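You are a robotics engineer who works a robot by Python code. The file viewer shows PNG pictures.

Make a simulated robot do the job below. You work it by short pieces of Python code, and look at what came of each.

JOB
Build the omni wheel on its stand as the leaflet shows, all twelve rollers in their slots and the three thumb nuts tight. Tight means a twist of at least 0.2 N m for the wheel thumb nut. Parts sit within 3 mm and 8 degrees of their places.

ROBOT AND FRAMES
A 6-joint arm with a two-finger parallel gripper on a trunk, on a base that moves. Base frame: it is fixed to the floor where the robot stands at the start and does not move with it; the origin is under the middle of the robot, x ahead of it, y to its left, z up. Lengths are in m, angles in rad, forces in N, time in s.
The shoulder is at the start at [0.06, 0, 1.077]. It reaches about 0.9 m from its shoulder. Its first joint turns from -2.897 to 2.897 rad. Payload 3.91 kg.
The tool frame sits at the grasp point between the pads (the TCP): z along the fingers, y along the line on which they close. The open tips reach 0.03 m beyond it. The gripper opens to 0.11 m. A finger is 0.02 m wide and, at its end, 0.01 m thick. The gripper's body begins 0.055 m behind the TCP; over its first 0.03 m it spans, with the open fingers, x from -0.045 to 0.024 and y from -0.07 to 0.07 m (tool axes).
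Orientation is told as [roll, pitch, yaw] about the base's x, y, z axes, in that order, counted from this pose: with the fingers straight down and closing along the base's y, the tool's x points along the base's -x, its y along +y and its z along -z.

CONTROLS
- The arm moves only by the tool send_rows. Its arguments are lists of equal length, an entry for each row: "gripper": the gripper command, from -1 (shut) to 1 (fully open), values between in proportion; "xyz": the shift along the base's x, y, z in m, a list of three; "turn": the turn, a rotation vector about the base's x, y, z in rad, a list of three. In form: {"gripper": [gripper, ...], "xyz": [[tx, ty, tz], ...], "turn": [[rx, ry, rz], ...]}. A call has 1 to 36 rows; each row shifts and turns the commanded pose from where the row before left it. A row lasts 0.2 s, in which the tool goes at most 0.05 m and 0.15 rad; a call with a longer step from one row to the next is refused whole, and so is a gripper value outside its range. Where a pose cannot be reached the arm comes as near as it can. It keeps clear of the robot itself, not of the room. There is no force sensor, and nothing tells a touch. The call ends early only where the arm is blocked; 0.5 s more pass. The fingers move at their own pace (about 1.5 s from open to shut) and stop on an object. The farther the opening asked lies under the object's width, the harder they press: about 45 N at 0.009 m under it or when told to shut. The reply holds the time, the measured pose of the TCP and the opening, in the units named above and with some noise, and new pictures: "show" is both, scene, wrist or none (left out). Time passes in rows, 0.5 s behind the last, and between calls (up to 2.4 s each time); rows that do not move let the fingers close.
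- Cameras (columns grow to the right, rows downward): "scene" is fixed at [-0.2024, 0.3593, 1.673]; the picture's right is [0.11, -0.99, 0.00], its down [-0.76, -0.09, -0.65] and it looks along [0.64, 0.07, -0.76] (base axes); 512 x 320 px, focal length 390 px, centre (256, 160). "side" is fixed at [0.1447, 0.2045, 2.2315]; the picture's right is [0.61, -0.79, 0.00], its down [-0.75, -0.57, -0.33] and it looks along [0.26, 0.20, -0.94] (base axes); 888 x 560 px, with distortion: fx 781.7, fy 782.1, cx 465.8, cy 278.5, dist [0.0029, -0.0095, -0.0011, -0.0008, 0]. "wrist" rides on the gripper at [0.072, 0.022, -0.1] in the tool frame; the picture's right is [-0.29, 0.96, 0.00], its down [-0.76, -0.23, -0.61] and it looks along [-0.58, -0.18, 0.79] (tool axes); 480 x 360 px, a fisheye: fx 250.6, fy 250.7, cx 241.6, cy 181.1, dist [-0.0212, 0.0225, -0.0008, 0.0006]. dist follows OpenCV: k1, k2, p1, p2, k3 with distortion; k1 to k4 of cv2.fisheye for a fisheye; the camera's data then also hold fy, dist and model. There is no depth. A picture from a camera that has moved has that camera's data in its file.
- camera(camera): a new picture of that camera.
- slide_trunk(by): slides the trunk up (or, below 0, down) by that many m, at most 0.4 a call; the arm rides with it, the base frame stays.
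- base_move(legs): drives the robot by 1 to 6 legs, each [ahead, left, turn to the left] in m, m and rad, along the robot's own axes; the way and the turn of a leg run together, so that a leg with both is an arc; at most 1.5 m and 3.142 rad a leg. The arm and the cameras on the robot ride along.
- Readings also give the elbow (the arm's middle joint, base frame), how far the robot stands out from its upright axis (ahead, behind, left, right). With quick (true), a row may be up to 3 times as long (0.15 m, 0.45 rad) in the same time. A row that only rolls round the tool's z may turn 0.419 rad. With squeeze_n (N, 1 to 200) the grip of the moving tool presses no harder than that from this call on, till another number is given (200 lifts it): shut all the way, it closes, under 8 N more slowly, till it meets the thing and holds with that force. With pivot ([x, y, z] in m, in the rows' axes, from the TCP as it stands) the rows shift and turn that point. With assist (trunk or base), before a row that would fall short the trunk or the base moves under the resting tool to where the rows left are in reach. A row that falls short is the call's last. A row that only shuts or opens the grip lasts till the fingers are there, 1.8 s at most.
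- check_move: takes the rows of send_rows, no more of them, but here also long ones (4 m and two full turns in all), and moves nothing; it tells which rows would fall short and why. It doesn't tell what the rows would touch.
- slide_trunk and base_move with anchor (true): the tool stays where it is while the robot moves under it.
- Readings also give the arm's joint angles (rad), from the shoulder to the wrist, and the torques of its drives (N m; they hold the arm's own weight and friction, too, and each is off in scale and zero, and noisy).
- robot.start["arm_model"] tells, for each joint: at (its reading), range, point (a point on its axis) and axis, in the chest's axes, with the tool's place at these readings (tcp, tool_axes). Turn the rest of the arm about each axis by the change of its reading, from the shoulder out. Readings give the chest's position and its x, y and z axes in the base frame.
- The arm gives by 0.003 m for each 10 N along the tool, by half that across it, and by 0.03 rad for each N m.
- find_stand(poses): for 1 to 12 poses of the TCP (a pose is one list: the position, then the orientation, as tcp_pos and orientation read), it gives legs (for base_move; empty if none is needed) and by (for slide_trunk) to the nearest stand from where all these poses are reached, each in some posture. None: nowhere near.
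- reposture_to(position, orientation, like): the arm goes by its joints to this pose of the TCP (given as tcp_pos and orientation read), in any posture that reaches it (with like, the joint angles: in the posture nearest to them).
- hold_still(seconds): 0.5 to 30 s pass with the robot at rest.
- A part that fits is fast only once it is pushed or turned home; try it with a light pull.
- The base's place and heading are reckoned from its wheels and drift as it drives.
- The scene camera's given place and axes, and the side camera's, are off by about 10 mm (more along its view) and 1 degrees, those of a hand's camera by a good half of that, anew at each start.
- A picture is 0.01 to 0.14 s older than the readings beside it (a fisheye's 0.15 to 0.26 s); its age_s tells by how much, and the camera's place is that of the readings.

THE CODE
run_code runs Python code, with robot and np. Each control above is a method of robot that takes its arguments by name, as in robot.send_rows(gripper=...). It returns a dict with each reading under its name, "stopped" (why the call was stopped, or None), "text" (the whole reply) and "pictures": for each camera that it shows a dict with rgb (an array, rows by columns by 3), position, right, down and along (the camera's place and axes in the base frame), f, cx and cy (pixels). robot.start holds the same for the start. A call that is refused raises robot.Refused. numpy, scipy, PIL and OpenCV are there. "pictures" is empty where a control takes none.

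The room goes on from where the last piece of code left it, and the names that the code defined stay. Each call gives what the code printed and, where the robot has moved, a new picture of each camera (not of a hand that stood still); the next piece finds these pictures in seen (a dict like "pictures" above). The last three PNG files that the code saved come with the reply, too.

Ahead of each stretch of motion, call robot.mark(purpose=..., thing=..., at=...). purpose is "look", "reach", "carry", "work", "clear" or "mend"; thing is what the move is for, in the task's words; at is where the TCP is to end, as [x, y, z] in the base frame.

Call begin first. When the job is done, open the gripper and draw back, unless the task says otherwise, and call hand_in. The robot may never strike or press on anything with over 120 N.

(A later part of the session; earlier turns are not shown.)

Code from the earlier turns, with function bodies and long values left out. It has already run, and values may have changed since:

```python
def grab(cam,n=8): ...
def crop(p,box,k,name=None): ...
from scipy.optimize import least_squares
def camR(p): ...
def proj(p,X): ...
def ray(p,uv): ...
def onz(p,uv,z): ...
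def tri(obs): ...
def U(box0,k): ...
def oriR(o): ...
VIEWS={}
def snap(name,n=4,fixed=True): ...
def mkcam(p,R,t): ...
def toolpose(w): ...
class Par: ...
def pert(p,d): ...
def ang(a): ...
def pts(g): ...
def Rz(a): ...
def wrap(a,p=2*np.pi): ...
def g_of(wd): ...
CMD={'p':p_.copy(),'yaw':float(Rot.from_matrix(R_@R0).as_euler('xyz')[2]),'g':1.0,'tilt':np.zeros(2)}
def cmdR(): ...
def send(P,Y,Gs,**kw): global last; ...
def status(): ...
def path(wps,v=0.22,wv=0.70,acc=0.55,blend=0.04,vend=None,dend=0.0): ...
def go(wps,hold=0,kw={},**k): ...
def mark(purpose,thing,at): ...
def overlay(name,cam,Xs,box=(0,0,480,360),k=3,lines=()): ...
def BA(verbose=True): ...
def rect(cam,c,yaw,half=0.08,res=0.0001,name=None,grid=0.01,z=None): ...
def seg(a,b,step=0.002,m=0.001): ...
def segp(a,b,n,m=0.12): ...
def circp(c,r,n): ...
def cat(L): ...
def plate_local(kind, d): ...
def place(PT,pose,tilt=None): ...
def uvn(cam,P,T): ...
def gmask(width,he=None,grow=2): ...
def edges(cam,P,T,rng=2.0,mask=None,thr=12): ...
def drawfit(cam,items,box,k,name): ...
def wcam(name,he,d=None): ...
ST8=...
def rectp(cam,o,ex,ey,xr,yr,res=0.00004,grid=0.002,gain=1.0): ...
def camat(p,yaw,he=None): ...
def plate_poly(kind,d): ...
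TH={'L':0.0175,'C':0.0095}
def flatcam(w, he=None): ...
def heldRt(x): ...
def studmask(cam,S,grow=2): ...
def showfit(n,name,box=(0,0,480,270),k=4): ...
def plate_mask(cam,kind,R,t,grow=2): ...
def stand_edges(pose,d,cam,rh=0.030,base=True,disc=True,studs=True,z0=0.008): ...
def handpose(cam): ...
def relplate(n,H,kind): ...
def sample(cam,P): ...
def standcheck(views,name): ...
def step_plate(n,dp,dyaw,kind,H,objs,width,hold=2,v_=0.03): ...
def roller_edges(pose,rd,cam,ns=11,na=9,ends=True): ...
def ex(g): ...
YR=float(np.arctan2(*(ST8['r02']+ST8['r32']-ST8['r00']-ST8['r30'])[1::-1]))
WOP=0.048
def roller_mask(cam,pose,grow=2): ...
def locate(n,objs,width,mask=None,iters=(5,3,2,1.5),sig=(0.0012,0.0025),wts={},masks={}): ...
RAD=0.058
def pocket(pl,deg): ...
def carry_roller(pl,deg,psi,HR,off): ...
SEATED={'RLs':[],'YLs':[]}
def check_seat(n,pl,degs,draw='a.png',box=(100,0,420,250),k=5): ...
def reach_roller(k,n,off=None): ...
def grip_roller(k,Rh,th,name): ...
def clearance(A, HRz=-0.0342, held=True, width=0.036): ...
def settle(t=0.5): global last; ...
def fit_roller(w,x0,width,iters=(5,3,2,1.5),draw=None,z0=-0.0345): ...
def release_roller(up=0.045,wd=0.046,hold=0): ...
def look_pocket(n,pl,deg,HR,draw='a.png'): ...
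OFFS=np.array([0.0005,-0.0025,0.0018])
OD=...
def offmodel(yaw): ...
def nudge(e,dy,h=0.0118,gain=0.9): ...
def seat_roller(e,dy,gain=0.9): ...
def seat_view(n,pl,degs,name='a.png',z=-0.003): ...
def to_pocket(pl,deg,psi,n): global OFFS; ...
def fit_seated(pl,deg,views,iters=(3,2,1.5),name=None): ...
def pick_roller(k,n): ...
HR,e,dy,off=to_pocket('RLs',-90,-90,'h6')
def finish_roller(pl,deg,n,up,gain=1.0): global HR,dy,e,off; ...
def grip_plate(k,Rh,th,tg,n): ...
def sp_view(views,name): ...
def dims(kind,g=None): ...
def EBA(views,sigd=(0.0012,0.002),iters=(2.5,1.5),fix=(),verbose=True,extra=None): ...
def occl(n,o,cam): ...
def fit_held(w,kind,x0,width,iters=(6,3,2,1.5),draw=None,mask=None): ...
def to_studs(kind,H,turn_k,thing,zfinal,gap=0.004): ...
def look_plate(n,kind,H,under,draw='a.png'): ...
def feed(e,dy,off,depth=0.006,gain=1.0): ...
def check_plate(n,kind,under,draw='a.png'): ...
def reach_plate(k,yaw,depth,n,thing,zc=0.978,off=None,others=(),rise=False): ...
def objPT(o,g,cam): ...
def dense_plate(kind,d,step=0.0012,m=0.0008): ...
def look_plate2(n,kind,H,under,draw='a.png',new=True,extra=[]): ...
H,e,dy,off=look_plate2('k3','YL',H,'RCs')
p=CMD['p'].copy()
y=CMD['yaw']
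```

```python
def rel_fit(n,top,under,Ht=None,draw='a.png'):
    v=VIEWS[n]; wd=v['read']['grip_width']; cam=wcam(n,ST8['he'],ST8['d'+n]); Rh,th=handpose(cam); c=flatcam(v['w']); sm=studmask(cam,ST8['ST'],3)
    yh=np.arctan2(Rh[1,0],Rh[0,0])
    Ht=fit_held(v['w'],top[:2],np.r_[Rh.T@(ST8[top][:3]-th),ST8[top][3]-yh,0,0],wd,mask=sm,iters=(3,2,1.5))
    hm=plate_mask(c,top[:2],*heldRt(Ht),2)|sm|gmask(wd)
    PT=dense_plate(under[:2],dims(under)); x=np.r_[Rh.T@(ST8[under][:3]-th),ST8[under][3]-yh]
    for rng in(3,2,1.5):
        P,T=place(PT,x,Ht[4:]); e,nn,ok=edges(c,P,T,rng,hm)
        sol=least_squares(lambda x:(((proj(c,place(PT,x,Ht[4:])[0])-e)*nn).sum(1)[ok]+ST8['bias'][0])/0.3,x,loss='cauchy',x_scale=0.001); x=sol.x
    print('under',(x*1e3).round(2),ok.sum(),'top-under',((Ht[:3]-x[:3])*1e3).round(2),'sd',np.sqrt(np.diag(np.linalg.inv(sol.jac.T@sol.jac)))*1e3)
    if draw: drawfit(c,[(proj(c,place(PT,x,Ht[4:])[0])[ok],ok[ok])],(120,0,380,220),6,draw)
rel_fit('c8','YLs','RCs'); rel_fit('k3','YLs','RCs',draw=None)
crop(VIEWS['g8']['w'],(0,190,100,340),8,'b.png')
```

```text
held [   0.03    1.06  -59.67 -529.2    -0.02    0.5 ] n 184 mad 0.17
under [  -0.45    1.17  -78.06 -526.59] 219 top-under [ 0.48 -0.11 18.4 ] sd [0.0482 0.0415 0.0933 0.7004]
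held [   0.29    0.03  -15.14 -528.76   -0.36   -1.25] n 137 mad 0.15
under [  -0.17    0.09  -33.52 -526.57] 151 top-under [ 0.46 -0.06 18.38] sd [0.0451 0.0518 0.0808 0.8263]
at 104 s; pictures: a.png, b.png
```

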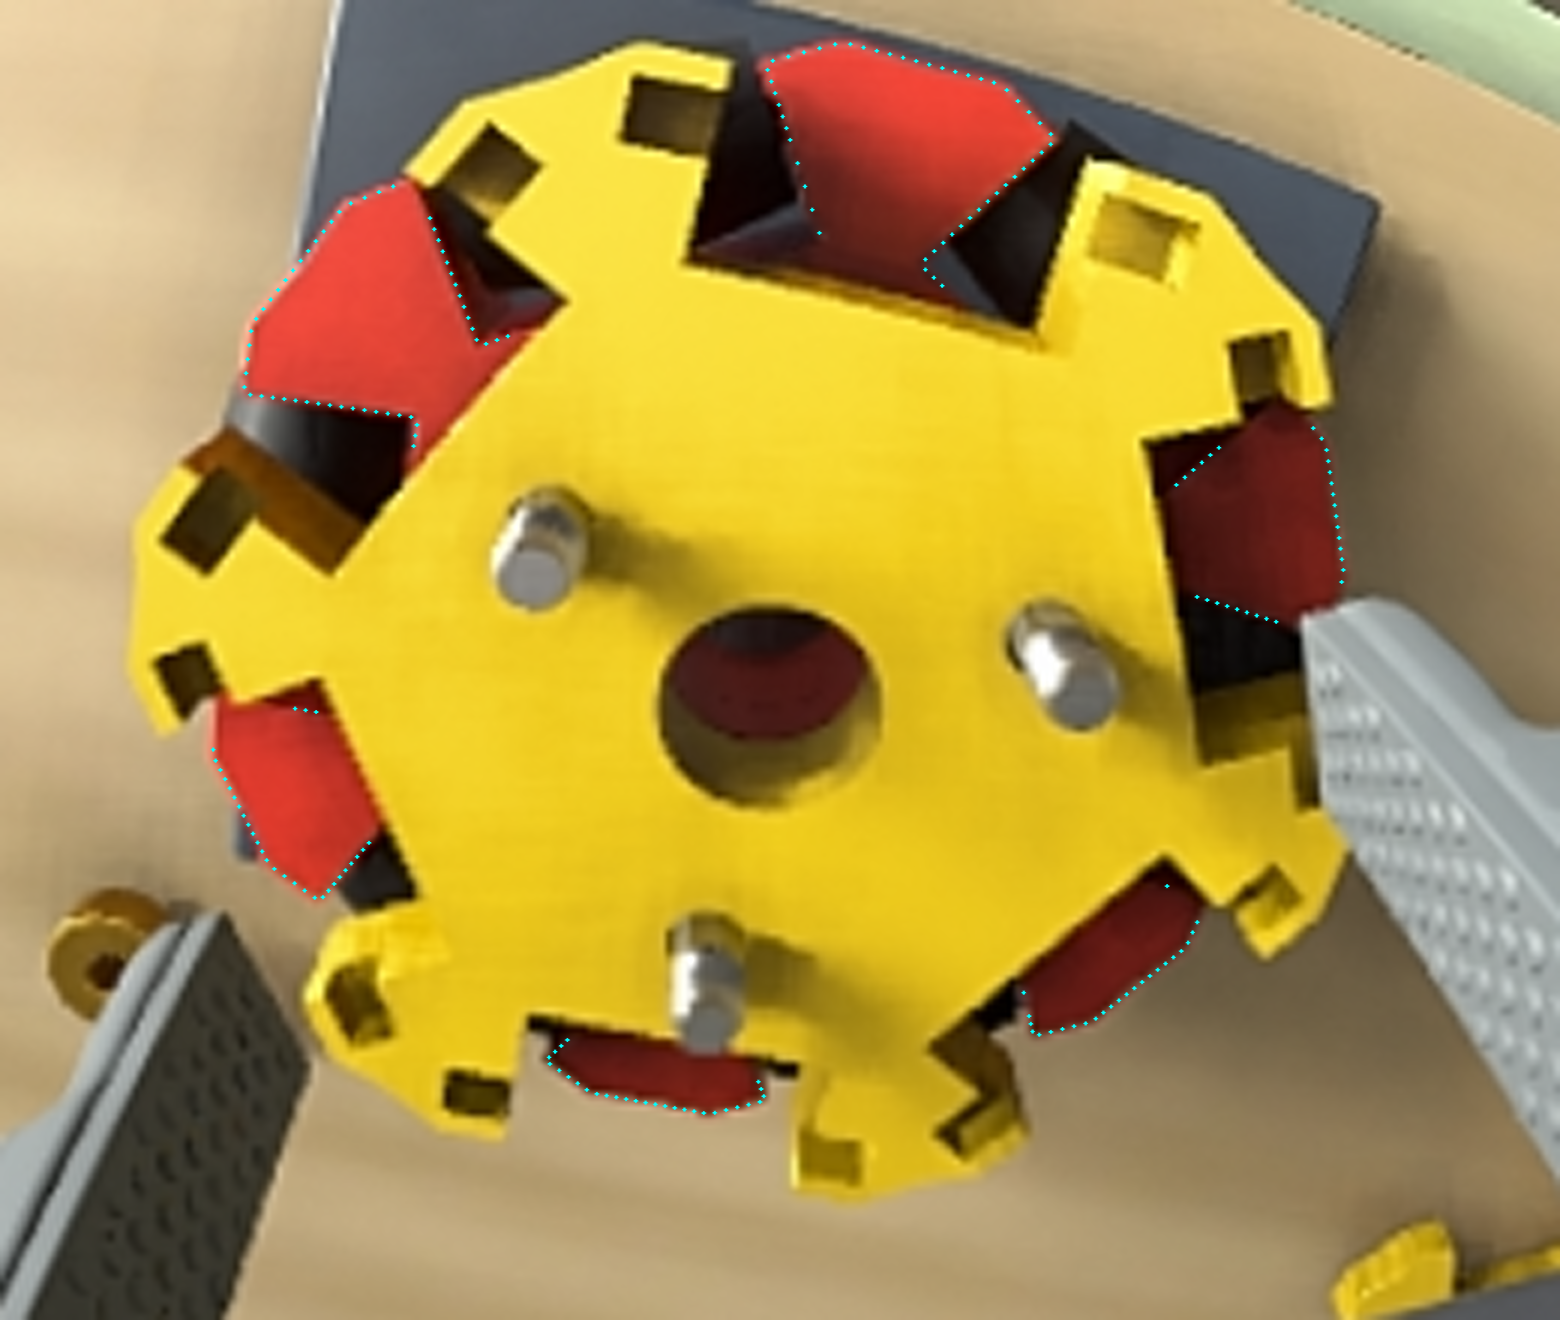

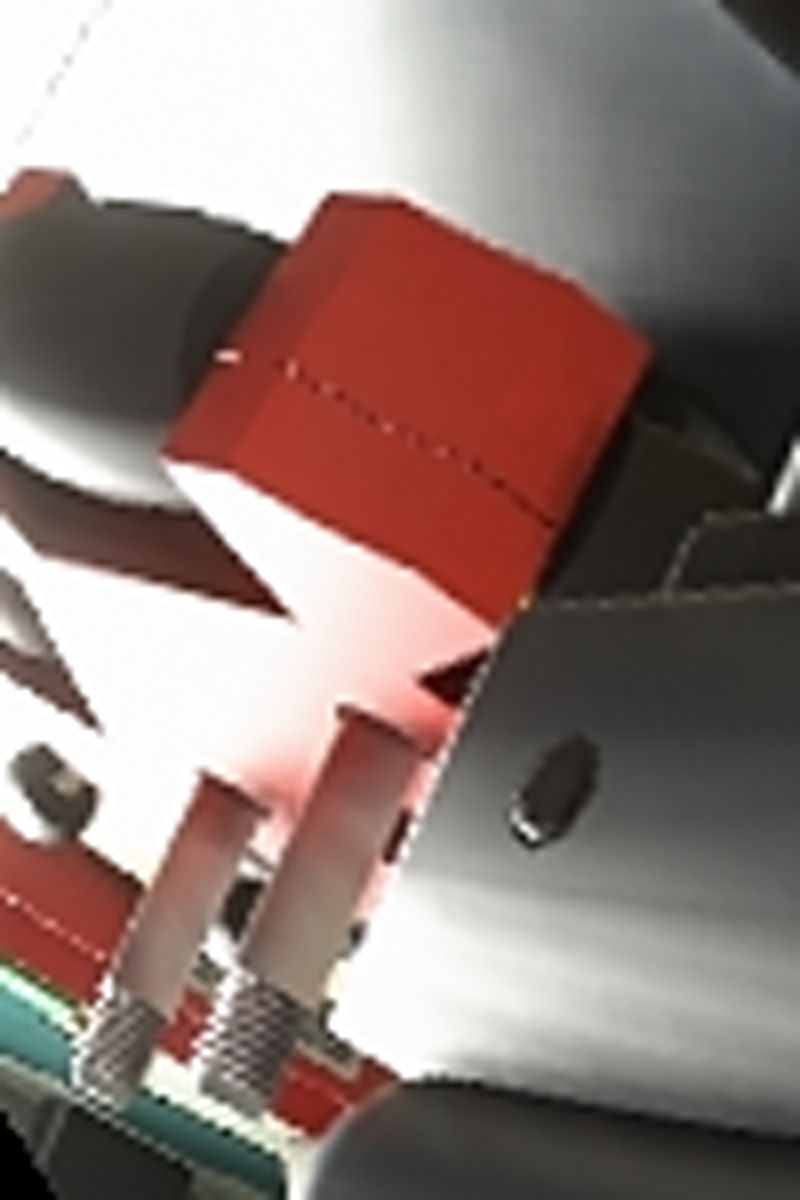

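```python
ST8['YLs']=np.r_[0.4707,0.4324,0.9124,0.9830]; TH['L']=0.018; TH['C']=0.010
def wheel_clear(A,held,width,ztop=0.9215,skip=None):
    # least height of the fingers / held roller over the wheel's envelope (r<0.075), leaving out the final descent over 'skip'
    Q=np.vstack([np.r_[CMD['p'],CMD['yaw'],CMD['g']],A]); Q=np.vstack([a+(b-a)*np.linspace(0,1,10)[:,None] for a,b in zip(Q[:-1],Q[1:])])
    pts=[[sx*0.011,sy*(width/2+t),-0.03] for sx in(-1,1) for sy in(-1,1) for t in(0,0.01)]
    if held: pts+=[[0.0123*np.cos(a),s,-0.0345+0.0123*np.sin(a)] for a in np.linspace(0,6.28,12) for s in(-0.018,0,0.018)]
    pts=np.array(pts); best=1
    for qq in Q:
        if skip is not None and np.linalg.norm(qq[:2]-skip[:2])<0.002: continue
        P=pts@Rz(qq[3]).T+qq[:3]; dh=np.maximum(np.linalg.norm(P[:,:2]-ST8['SP'][:2],axis=1)-0.074,0); dz=np.maximum(P[:,2]-ztop,0); best=min(best,np.hypot(dh,dz).min())
    return best
def to_pocket(pl,deg,psi,n):
    global OFFS
    OFFS=offmodel(ST8[pl][3]+np.radians(psi))
    wps=carry_roller(pl,deg,psi,HR,OFFS); A=path(wps,blend=0.022,vend=0.05,dend=0.008)
    cl=clearance(A); wc=wheel_clear(A,True,0.036,skip=wps[-1][0]); print('clearance',round(cl,4),round(wc,4)); assert cl>0.006 and wc>0.002
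    go(wps,blend=0.022,vend=0.05,dend=0.008,hold=3)
    r=look_pocket(n,pl,deg,HR); OD.append((CMD['yaw'],list(r[3]*1e3))); return r
print(WOP,YR,RAD)
HR=pick_roller('r11','g9'); print(HR)
```

```text
0.048 -0.5852948143899074 0.058
clearance 0.0137
t 107.6 cmd [0.7307 0.3402 0.875 ] 0.9855 | cam-cmd mm [ 1.29 -1.84  0.87] rot mrad [ 1.4 -4.8  3.1] | read-cmd [ 0.7 -3.   2.2] grip 0.0347
   q [0.578, 0.948, 0.0, 1.29, -0.002, 0.902, -0.548] tau [0.05, -15.6, 0.07, -4.2, -0.15, -0.06, 0.08] chest z 1.0772
held roller [   -1.75     0.02   -34.52 -1569.24    -0.39] n 49 mad 0.17
locate g9 [ 1.11 -0.84  1.63 -0.95 -0.19 -2.72] n [29, 11, 37, 40, 12] mad 0.30 hand-cmd [ 2.52 -2.89  2.47]
map roller in hand [ -1.43   0.85 -34.96]
held roller [   -1.68     0.     -34.64 -1569.51    -0.4 ] n 48 mad 0.17
[-0.0017  0.     -0.0346 -1.5695 -0.0004]
at 108 s; pictures: scene, wrist, side
```

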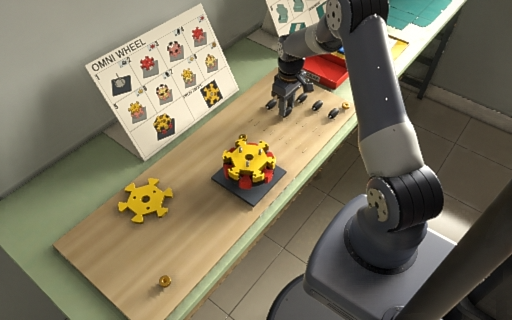

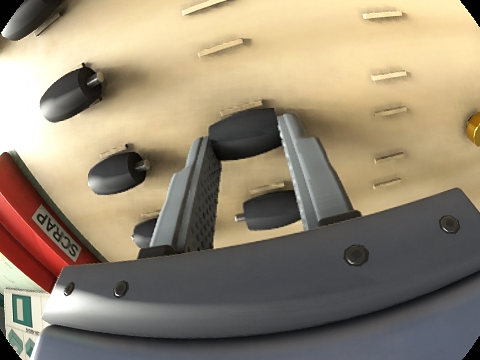

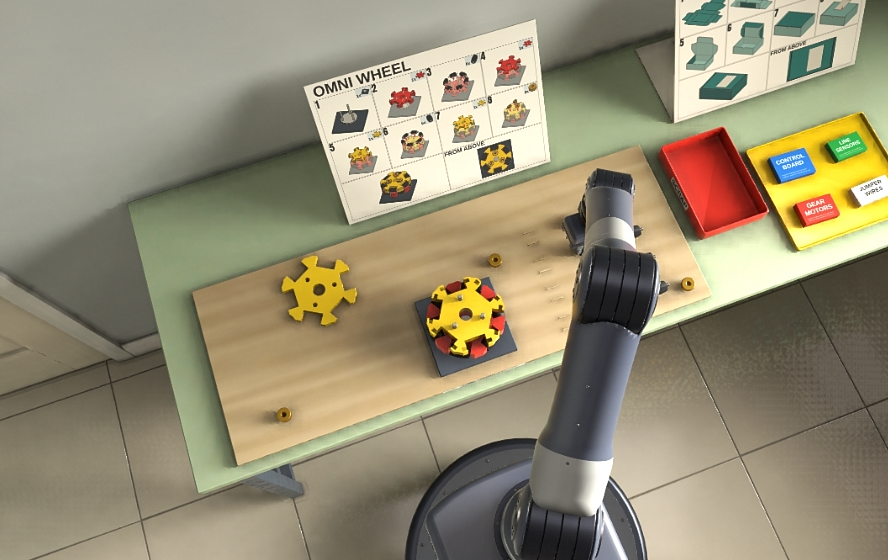

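```python
HR,e,dy,off=to_pocket('YLs',-60,-60,'h9')
```

```text
dmin 0.06122523775049945 zc 0.9875813734755104
clearance 0.0302 0.0068
t 110.5 cmd [0.5313 0.4292 0.9596] -0.0642 | cam-cmd mm [-1.28 -3.14 -0.04] rot mrad [-1.1  4.1  0.5] | read-cmd [-1.1 -3.9 -0.5] grip 0.0347
   q [0.169, 0.569, 0.0, 1.681, 0.003, 0.895, 0.909] tau [-0.12, -12.87, 0.22, -5.86, -0.14, -0.04, 0.07] chest z 1.0772
held roller [   -1.64    -0.06   -34.61 -1569.29    -0.39] n 56 mad 0.16
locate h9 [-0.22  0.47  0.46  0.63 -0.24 -2.01] n [117, 0, 0, 0, 0, 0, 0] mad 0.15 hand-cmd [-1.52 -2.73  0.42]
roller vs pocket: radial -0.43 axial -2.18 height 12.98 dyaw -0.1
at 111 s; pictures: scene, wrist, side, a.png
```

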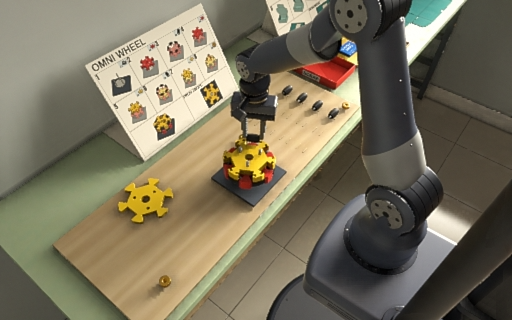

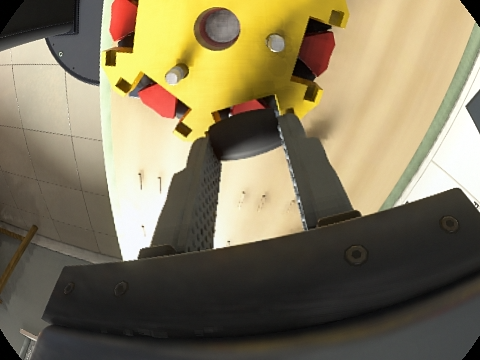

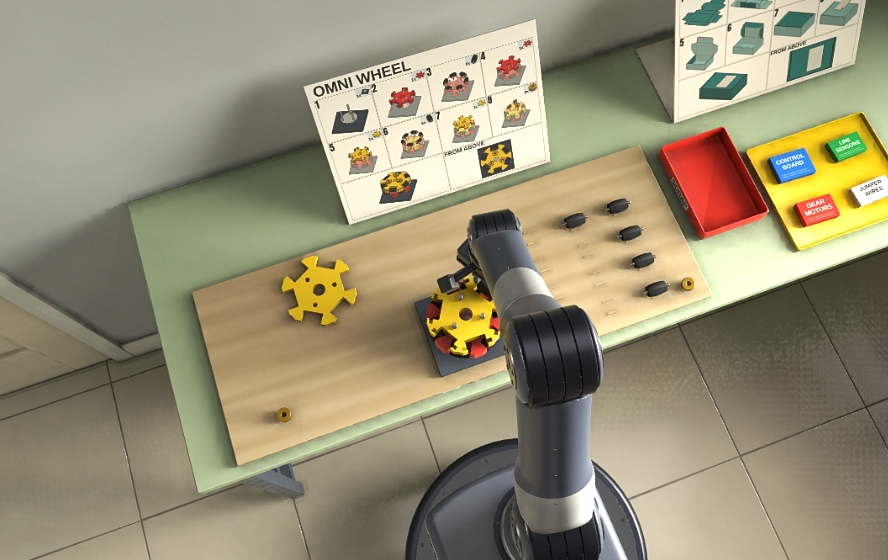

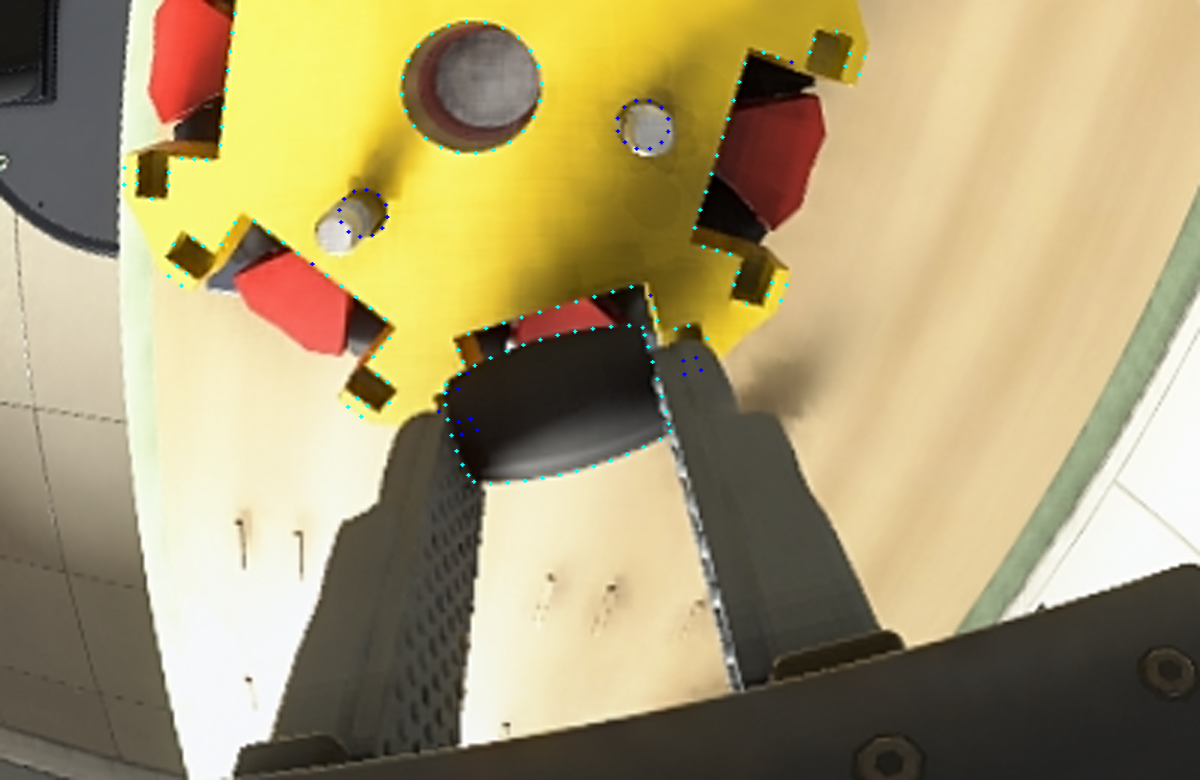

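```python
finish_roller('YLs',-60,'h9',0.032)
x=fit_seated('YLs',-60,['ch9'])
```

```text
t 111.4 cmd [0.5317 0.4308 0.9584] -0.0641 | cam-cmd mm [ 0.28 -2.03  1.01] rot mrad [0.2 2.6 1.8] | read-cmd [-0.3 -1.2  0.2] grip 0.0347
   q [0.166, 0.574, 0.0, 1.672, 0.003, 0.897, 0.913] tau [-0.13, -12.65, 0.31, -5.78, -0.12, -0.09, 0.1] chest z 1.0772
held roller [   -1.63    -0.1    -34.62 -1570.63    -0.95] n 54 mad 0.21
locate h9b [-1.1   0.44  0.62  0.3   0.31 -2.49] n [118, 0, 0, 0, 0, 0, 0] mad 0.15 hand-cmd [-0.9  -1.71  1.61]
roller vs pocket: radial 0.48 axial 0.52 height 12.98 dyaw 0.1
t 112.7 cmd [0.5312 0.4303 0.9424] -0.0642 | cam-cmd mm [ 0.32 -3.69  0.81] rot mrad [-0.8  2.7 -0.3] | read-cmd [-1.1 -3.5  1.8] grip 0.0347
   q [0.166, 0.604, 0.0, 1.688, 0.003, 0.852, 0.911] tau [0.92, -12.77, 0.23, -4.85, -0.23, -0.09, 0.07] chest z 1.0772
short by about -0.3 mm dtau [ 1.05 -0.12 -0.08  0.93 -0.11  0.   -0.03]
t 114.2 cmd [0.5312 0.4303 0.9744] -0.0642 | cam-cmd mm [-0.2  -2.47  1.47] rot mrad [-0.5  3.2  0.9] | read-cmd [-0.6 -4.1  1.8] grip 0.0454
   q [0.169, 0.541, 0.0, 1.663, 0.003, 0.939, 0.909] tau [-0.46, -12.24, 0.36, -6.31, -0.22, 0.0, 0.14] chest z 1.0772
locate ch9 [-0.28 -0.56 -0.78  0.88 -0.6  -2.68] n [101, 0, 0, 0, 0, 0, 0] mad 0.14 hand-cmd [-0.48 -3.12  0.7 ]
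seated YLs -60 radial 0.31 axial -0.56 height -4.53 (+-0.65) dyaw 0.1 pitch -1.2 mrad n [31]
at 114 s; pictures: scene, wrist, side, b.png
```

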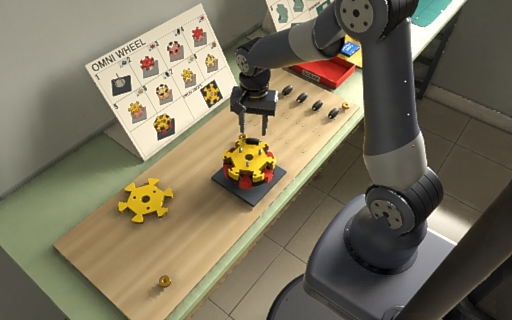

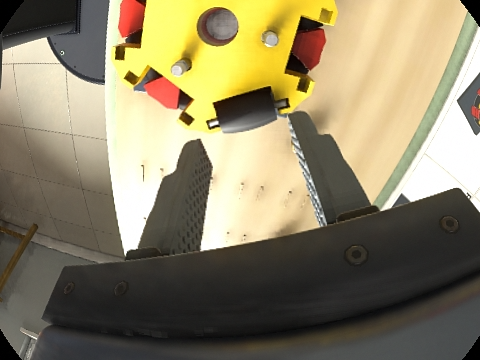

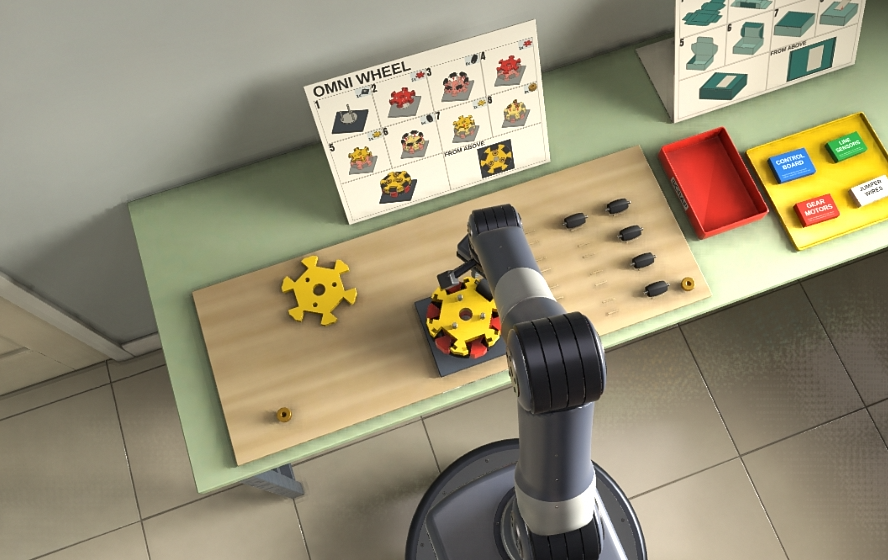

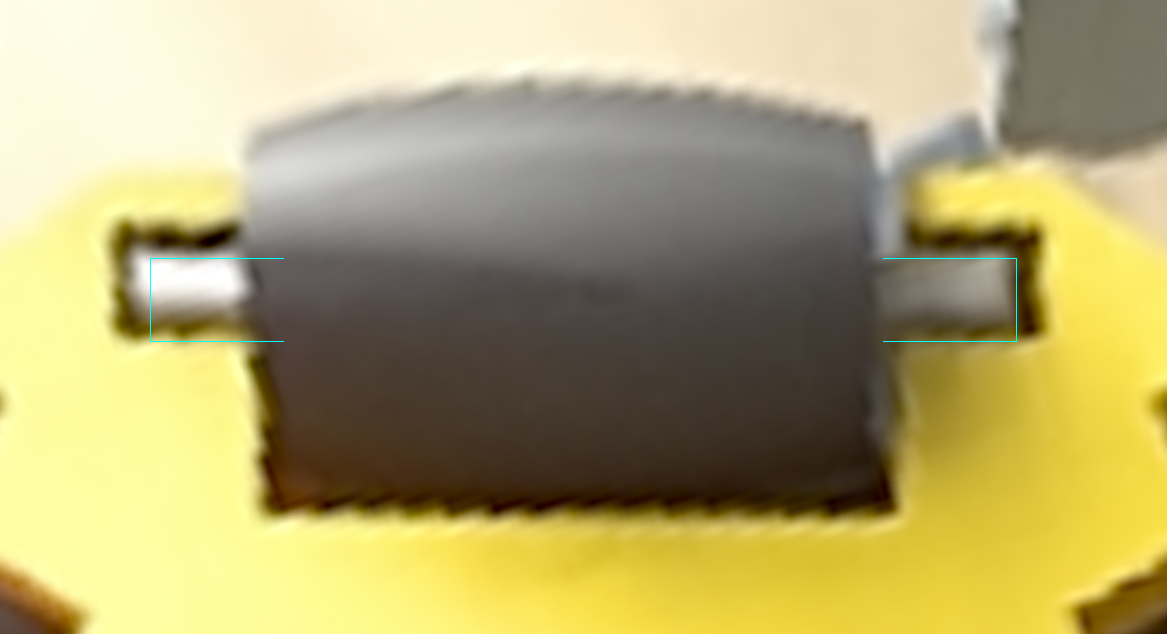

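```python
HR=pick_roller('r12','g10')
HR,e,dy,off=to_pocket('YLs',-120,60,'h10')
```

```text
clearance 0.0337
t 117.6 cmd [0.8058 0.2904 0.875 ] 0.9855 | cam-cmd mm [ 3.21 -3.35  2.34] rot mrad [ 2.7 -5.5  3.2] | read-cmd [ 0.8 -4.3  2.6] grip 0.0347
   q [0.716, 1.056, 0.0, 1.058, 0.0, 1.023, -0.689] tau [-0.41, -15.92, 0.44, -4.98, -0.18, -0.09, 0.12] chest z 1.0763
held roller [    0.6      0.07   -34.49 -1571.14    -0.39] n 44 mad 0.17
locate g10 [-1.18 -1.97  0.09 -0.89 -0.56 -1.55] n [35, 29, 33, 0] mad 0.23 hand-cmd [ 2.15 -5.48  2.43]
map roller in hand [  0.87   1.97 -34.92]
held roller [    0.66     0.07   -34.6  -1571.22    -0.37] n 44 mad 0.17
dmin 0.056512033770420605 zc 0.9876580910899168
clearance 0.0125 0.0064
t 120.7 cmd [0.4949 0.3815 0.9597] 2.0302 | cam-cmd mm [ 0.81 -2.46 -0.27] rot mrad [-2.   3.2 -3.9] | read-cmd [-0.5 -2.7 -0.1] grip 0.0347
   q [0.18, 0.45, 0.0, 1.878, 0.002, 0.815, -1.19] tau [-0.03, -10.59, 0.31, -5.46, -0.17, 0.04, 0.08] chest z 1.0763
held roller [    0.28     0.     -34.19 -1570.61     0.  ] n 54 mad 0.14
locate h10 [-0.41 -0.24  0.45 -1.17 -1.55 -1.48] n [42, 22, 0, 0, 0, 0] mad 0.23 hand-cmd [ 0.62 -2.78  0.09]
roller vs pocket: radial 0.71 axial -1.73 height 12.95 dyaw -5.5
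at 121 s; pictures: scene, wrist, side, a.png
```

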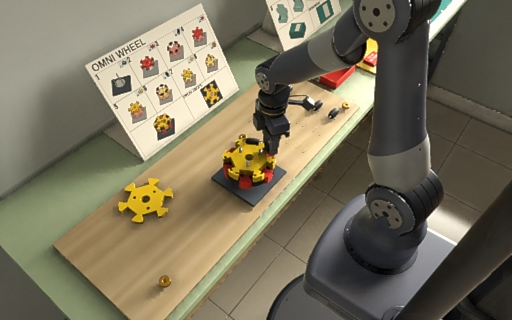

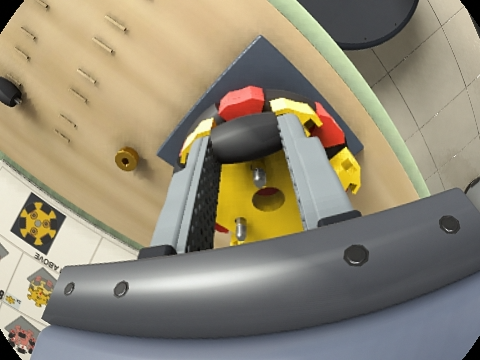

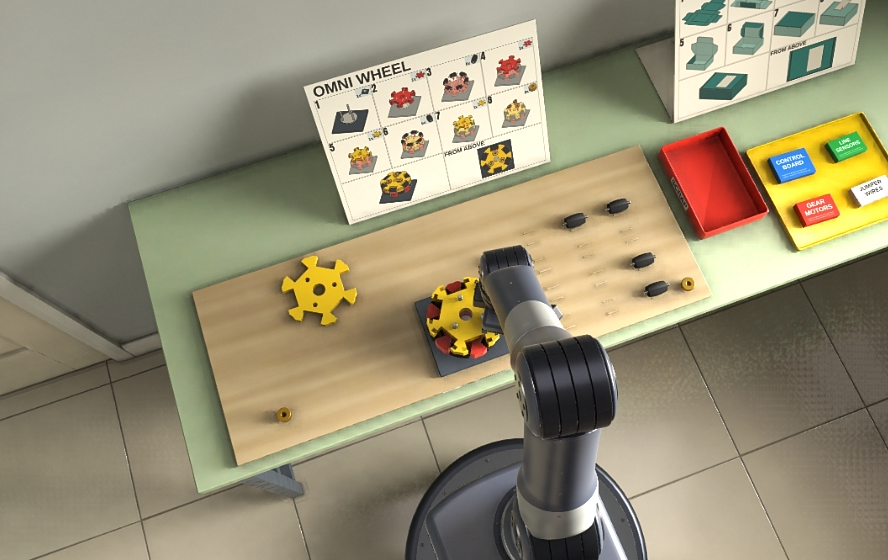

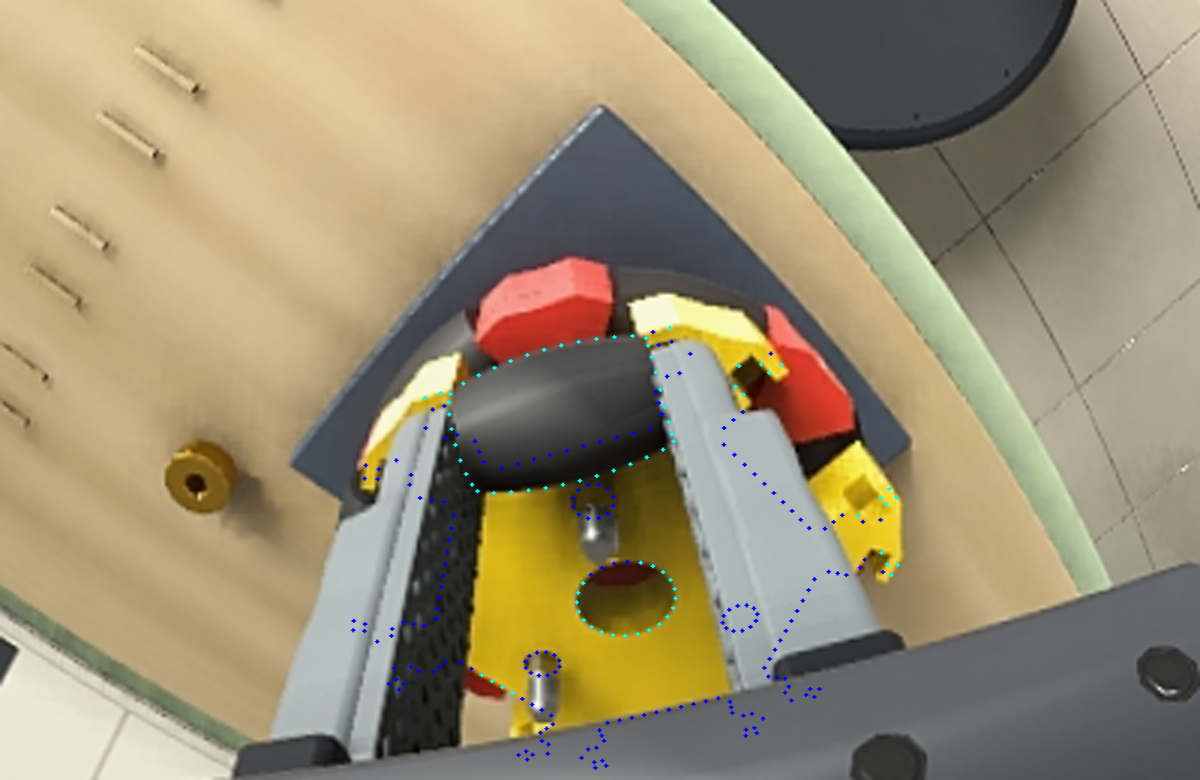

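```python
def finish_roller(pl,deg,n,up,gain=1.0):
    global HR,e,dy,off
    c,phi=pocket(pl,deg)
    for i in range(2):
        if abs(e@ang(phi+np.pi/2))<0.0012 and abs(e@ang(phi))<0.0028: break
        nudge(e,dy,gain=0.75); HR,e,dy,off=look_pocket(n+'bc'[i],pl,deg,HR,draw=None); gain=0.55
    assert abs(e@ang(phi+np.pi/2))<0.0013 and abs(e@ang(phi))<0.0028
    lag=seat_roller(e,dy,gain)
    assert lag<0.003
    release_roller(up); SEATED[pl].append(deg)
    check_seat('c'+n,pl,[],draw=None); seat_view('c'+n,pl,[deg],'b.png'); return fit_seated(pl,deg,['c'+n])
x=finish_roller('YLs',-120,'h10',0.032)
```

```text
t 121.6 cmd [0.4958 0.3825 0.9585] 2.0346 | cam-cmd mm [ 0.13 -2.11 -2.51] rot mrad [-2.1  4.4 -1.2] | read-cmd [-1.  -2.2 -0. ] grip 0.0347
   q [0.182, 0.457, 0.0, 1.876, 0.002, 0.812, -1.199] tau [-0.3, -10.65, 0.43, -5.31, -0.17, -0.04, 0.11] chest z 1.0763
held roller [    0.35     0.06   -34.32 -1570.6      0.01] n 51 mad 0.17
locate h10b [ 0.32 -1.09  2.26 -0.29 -3.03 -0.46] n [41, 20, 0, 0, 0, 0] mad 0.24 hand-cmd [ 0.74 -3.22 -0.3 ]
roller vs pocket: radial 0.56 axial -0.54 height 11.34 dyaw 2.7
t 122.7 cmd [0.4959 0.383  0.9442] 2.0325 | cam-cmd mm [ 1.38 -0.72  1.01] rot mrad [-1.9  1.4  2.7] | read-cmd [-0.2 -1.6  0.8] grip 0.0347
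   q [0.18, 0.489, 0.0, 1.883, 0.002, 0.773, -1.199] tau [0.4, -10.32, 0.07, -4.61, -0.22, -0.13, 0.05] chest z 1.0763
short by about 1.2 mm dtau [ 0.7   0.33 -0.36  0.7  -0.05 -0.09 -0.06]
t 124.2 cmd [0.4959 0.383  0.9762] 2.0325 | cam-cmd mm [ 0.9  -3.1  -0.78] rot mrad [-0.6  2.5  3.7] | read-cmd [-0.  -3.1  0.1] grip 0.0456
   q [0.182, 0.415, 0.0, 1.857, 0.002, 0.871, -1.201] tau [0.28, -9.68, 0.26, -5.22, -0.15, -0.1, 0.07] chest z 1.0763
locate ch10 [-0.15  0.09  1.2  -1.06 -2.58 -2.66] n [58, 34, 0, 0, 0, 0] mad 0.23 hand-cmd [ 1.14 -3.07  0.32]
seated YLs -120 radial 0.90 axial -0.58 height -1.48 (+-0.52) dyaw -10.9 pitch -4.8 mrad n [39]
at 124 s; pictures: scene, wrist, side, b.png
```

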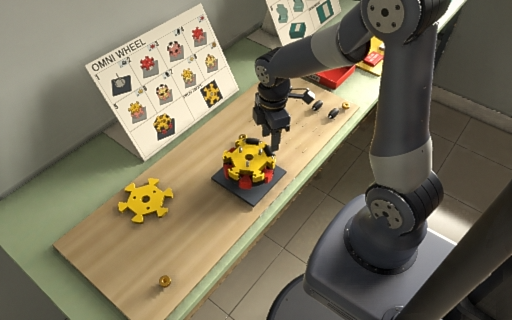

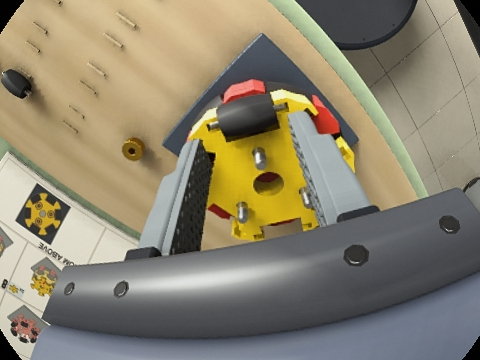

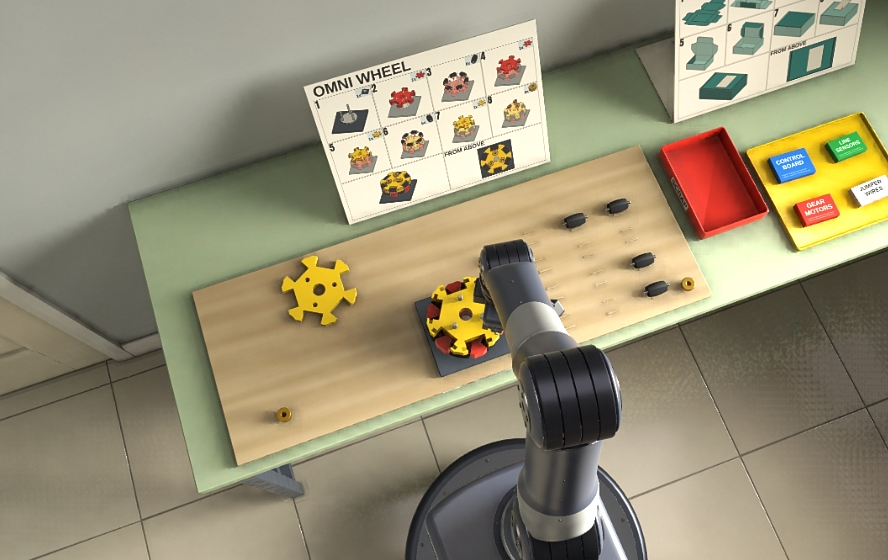

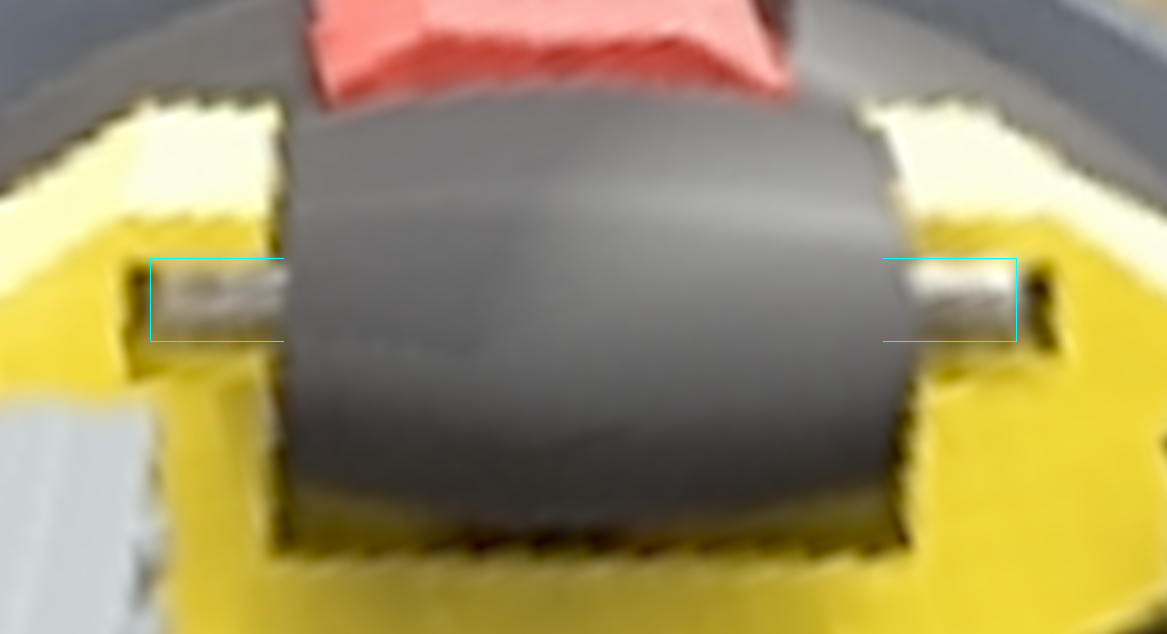

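```python
OD0=list(OD); OD[:]=[(1.5122,[-0.2,-3.6,0.5])]+OD[-2:]; print(OD,offmodel(0.983)*1e3,offmodel.x)
HR=pick_roller('r01','g11')
HR,e,dy,off=to_pocket('YLs',0,0,'h11')
```

```text
[(1.5122, [-0.2, -3.6, 0.5]), (-0.06419755119659765, [np.float64(-1.5165357889040942), np.float64(-2.7314914662435186), np.float64(0.4203686031883924)]), (2.0301975511965975, [np.float64(0.6241875002064856), np.float64(-2.7799617763857865), np.float64(0.09084531635017434)])] [-0.6265 -3.4732  0.3371] [-0.4749 -2.2551 -1.0977 -0.5493]
clearance 0.0247
t 127.6 cmd [0.7641 0.39   0.875 ] 0.9855 | cam-cmd mm [ 0.5  -1.77  1.9 ] rot mrad [-1.7  0.1 -2.1] | read-cmd [-0.4 -3.2  3.9] grip 0.0347
   q [0.524, 1.056, 0.0, 1.056, 0.0, 1.028, -0.489] tau [0.11, -16.88, 0.02, -4.75, -0.28, -0.1, 0.11] chest z 1.0763
held roller [   -0.01    -0.     -34.5  -1567.52     1.12] n 44 mad 0.19
locate g11 [ 0.01 -1.77  0.75 -0.89 -0.5  -1.32] n [37, 12, 0] mad 0.19 hand-cmd [ 0.61 -3.68  2.64]
map roller in hand [  0.46  -0.38 -35.14]
held roller [    0.06    -0.02   -34.64 -1567.55     1.17] n 45 mad 0.21
dmin 0.06152715274344019 zc 0.9892073176550322
clearance 0.0125 0.0093
t 130.5 cmd [0.5034 0.4841 0.9612] 0.983 | cam-cmd mm [ 3.51 -0.51 -0.56] rot mrad [-2.   1.  -0.5] | read-cmd [ 2.2 -0.7 -1.1] grip 0.0347
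   q [0.04, 0.63, 0.0, 1.574, 0.0, 0.939, -0.005] tau [-0.26, -13.78, 0.23, -6.13, -0.21, 0.0, 0.07] chest z 1.0762
held roller [   -0.15    -0.08   -34.39 -1571.04    -0.04] n 54 mad 0.25
locate h11 [-1.6  -0.75  0.26 -1.53 -0.71  0.  ] n [79, 40, 3, 0, 171] mad 0.14 hand-cmd [ 1.97 -1.39 -0.33]
roller vs pocket: radial 2.97 axial -1.09 height 13.96 dyaw 1.0
at 131 s; pictures: scene, wrist, side, a.png
```

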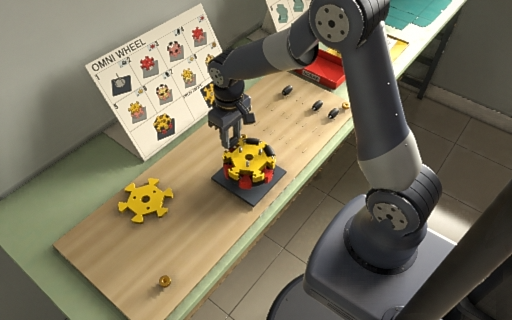

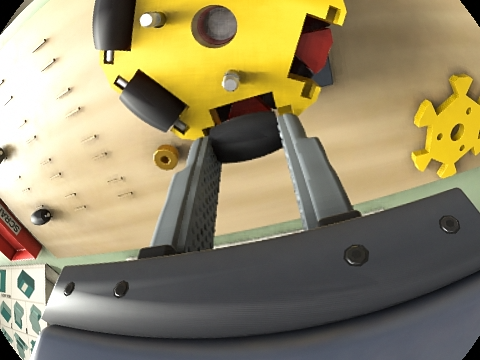

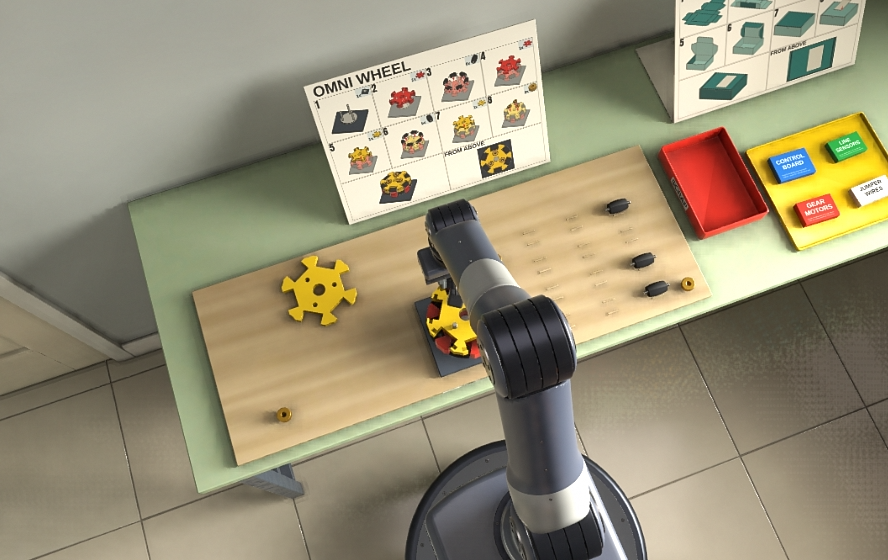

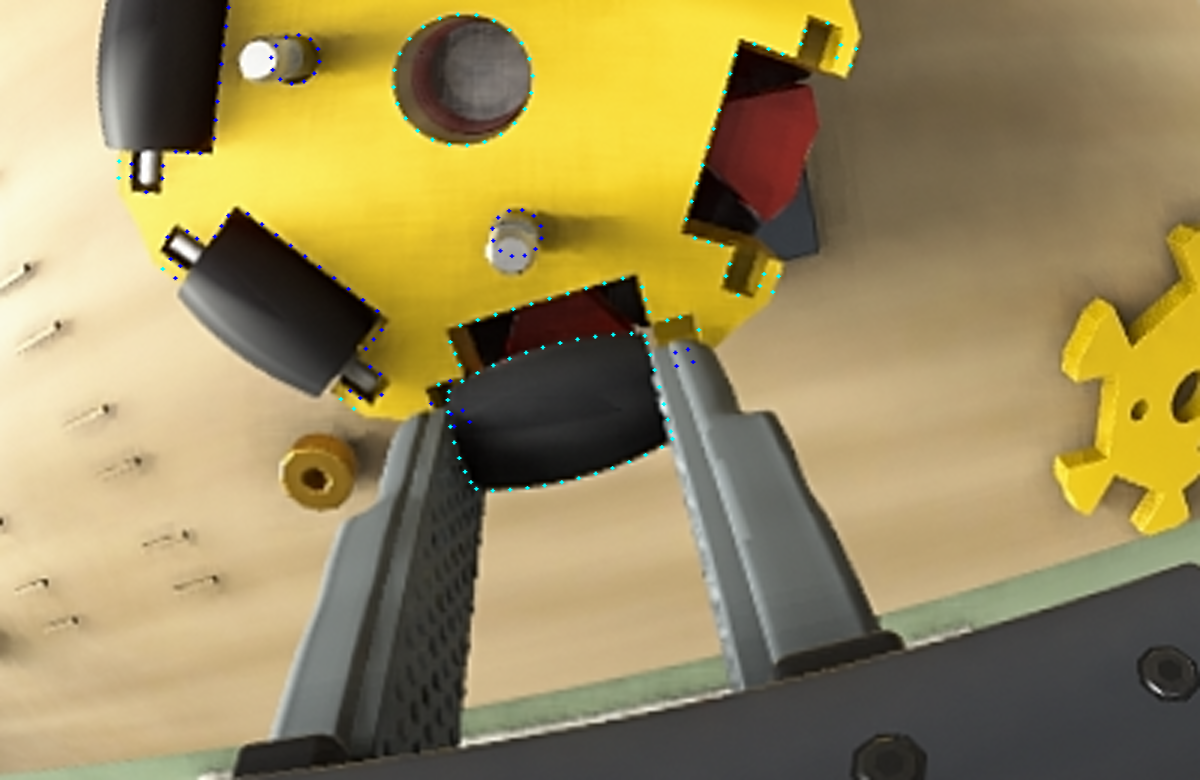

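```python
x=finish_roller('YLs',0,'h11',0.032)
```

```text
t 131.4 cmd [0.5015 0.4827 0.9591] 0.9822 | cam-cmd mm [ 1.91 -0.14 -1.33] rot mrad [-2.5  1.   0.6] | read-cmd [ 1.  -0.9 -0.2] grip 0.0347
   q [0.038, 0.628, 0.0, 1.585, 0.0, 0.93, -0.003] tau [-0.41, -13.86, 0.21, -6.51, -0.18, -0.08, 0.04] chest z 1.0762
held roller [   -0.18     0.09   -34.34 -1571.33     0.73] n 54 mad 0.21
locate h11b [ 0.11 -1.59  0.62 -1.6  -0.39 -0.31] n [72, 40, 3, 0, 165] mad 0.15 hand-cmd [ 2.07 -1.89 -0.76]
roller vs pocket: radial 0.34 axial -0.55 height 11.40 dyaw 0.9
t 132.8 cmd [0.5012 0.4827 0.9447] 0.9815 | cam-cmd mm [ 0.72 -1.74 -1.09] rot mrad [-4.3  0.6  1.2] | read-cmd [ 0.5 -1.4 -0.8] grip 0.0347
   q [0.037, 0.651, 0.0, 1.6, 0.0, 0.892, -0.002] tau [0.07, -14.31, 0.52, -5.71, -0.19, -0.03, 0.06] chest z 1.0762
short by about -0.2 mm dtau [ 0.48 -0.45  0.31  0.8  -0.01  0.05  0.02]
t 134.3 cmd [0.5012 0.4827 0.9767] 0.9815 | cam-cmd mm [-0.79 -3.15 -0.06] rot mrad [-1.4  0.7  1.2] | read-cmd [-2.4 -3.1  0.2] grip 0.0457
   q [0.031, 0.588, 0.0, 1.58, -0.002, 0.976, 0.003] tau [-0.29, -13.51, 0.22, -6.1, -0.15, -0.02, 0.1] chest z 1.0762
locate ch11 [ 0.48  1.36 -2.44 -3.58  0.83  0.28] n [59, 40, 14, 0, 197] mad 0.14 hand-cmd [-0.39 -2.08 -2.69]
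seated YLs 0 radial 0.10 axial -0.27 height -5.20 (+-3.88) dyaw -2.2 pitch 1.0 mrad n [28]
at 134 s; pictures: scene, wrist, side, b.png
```

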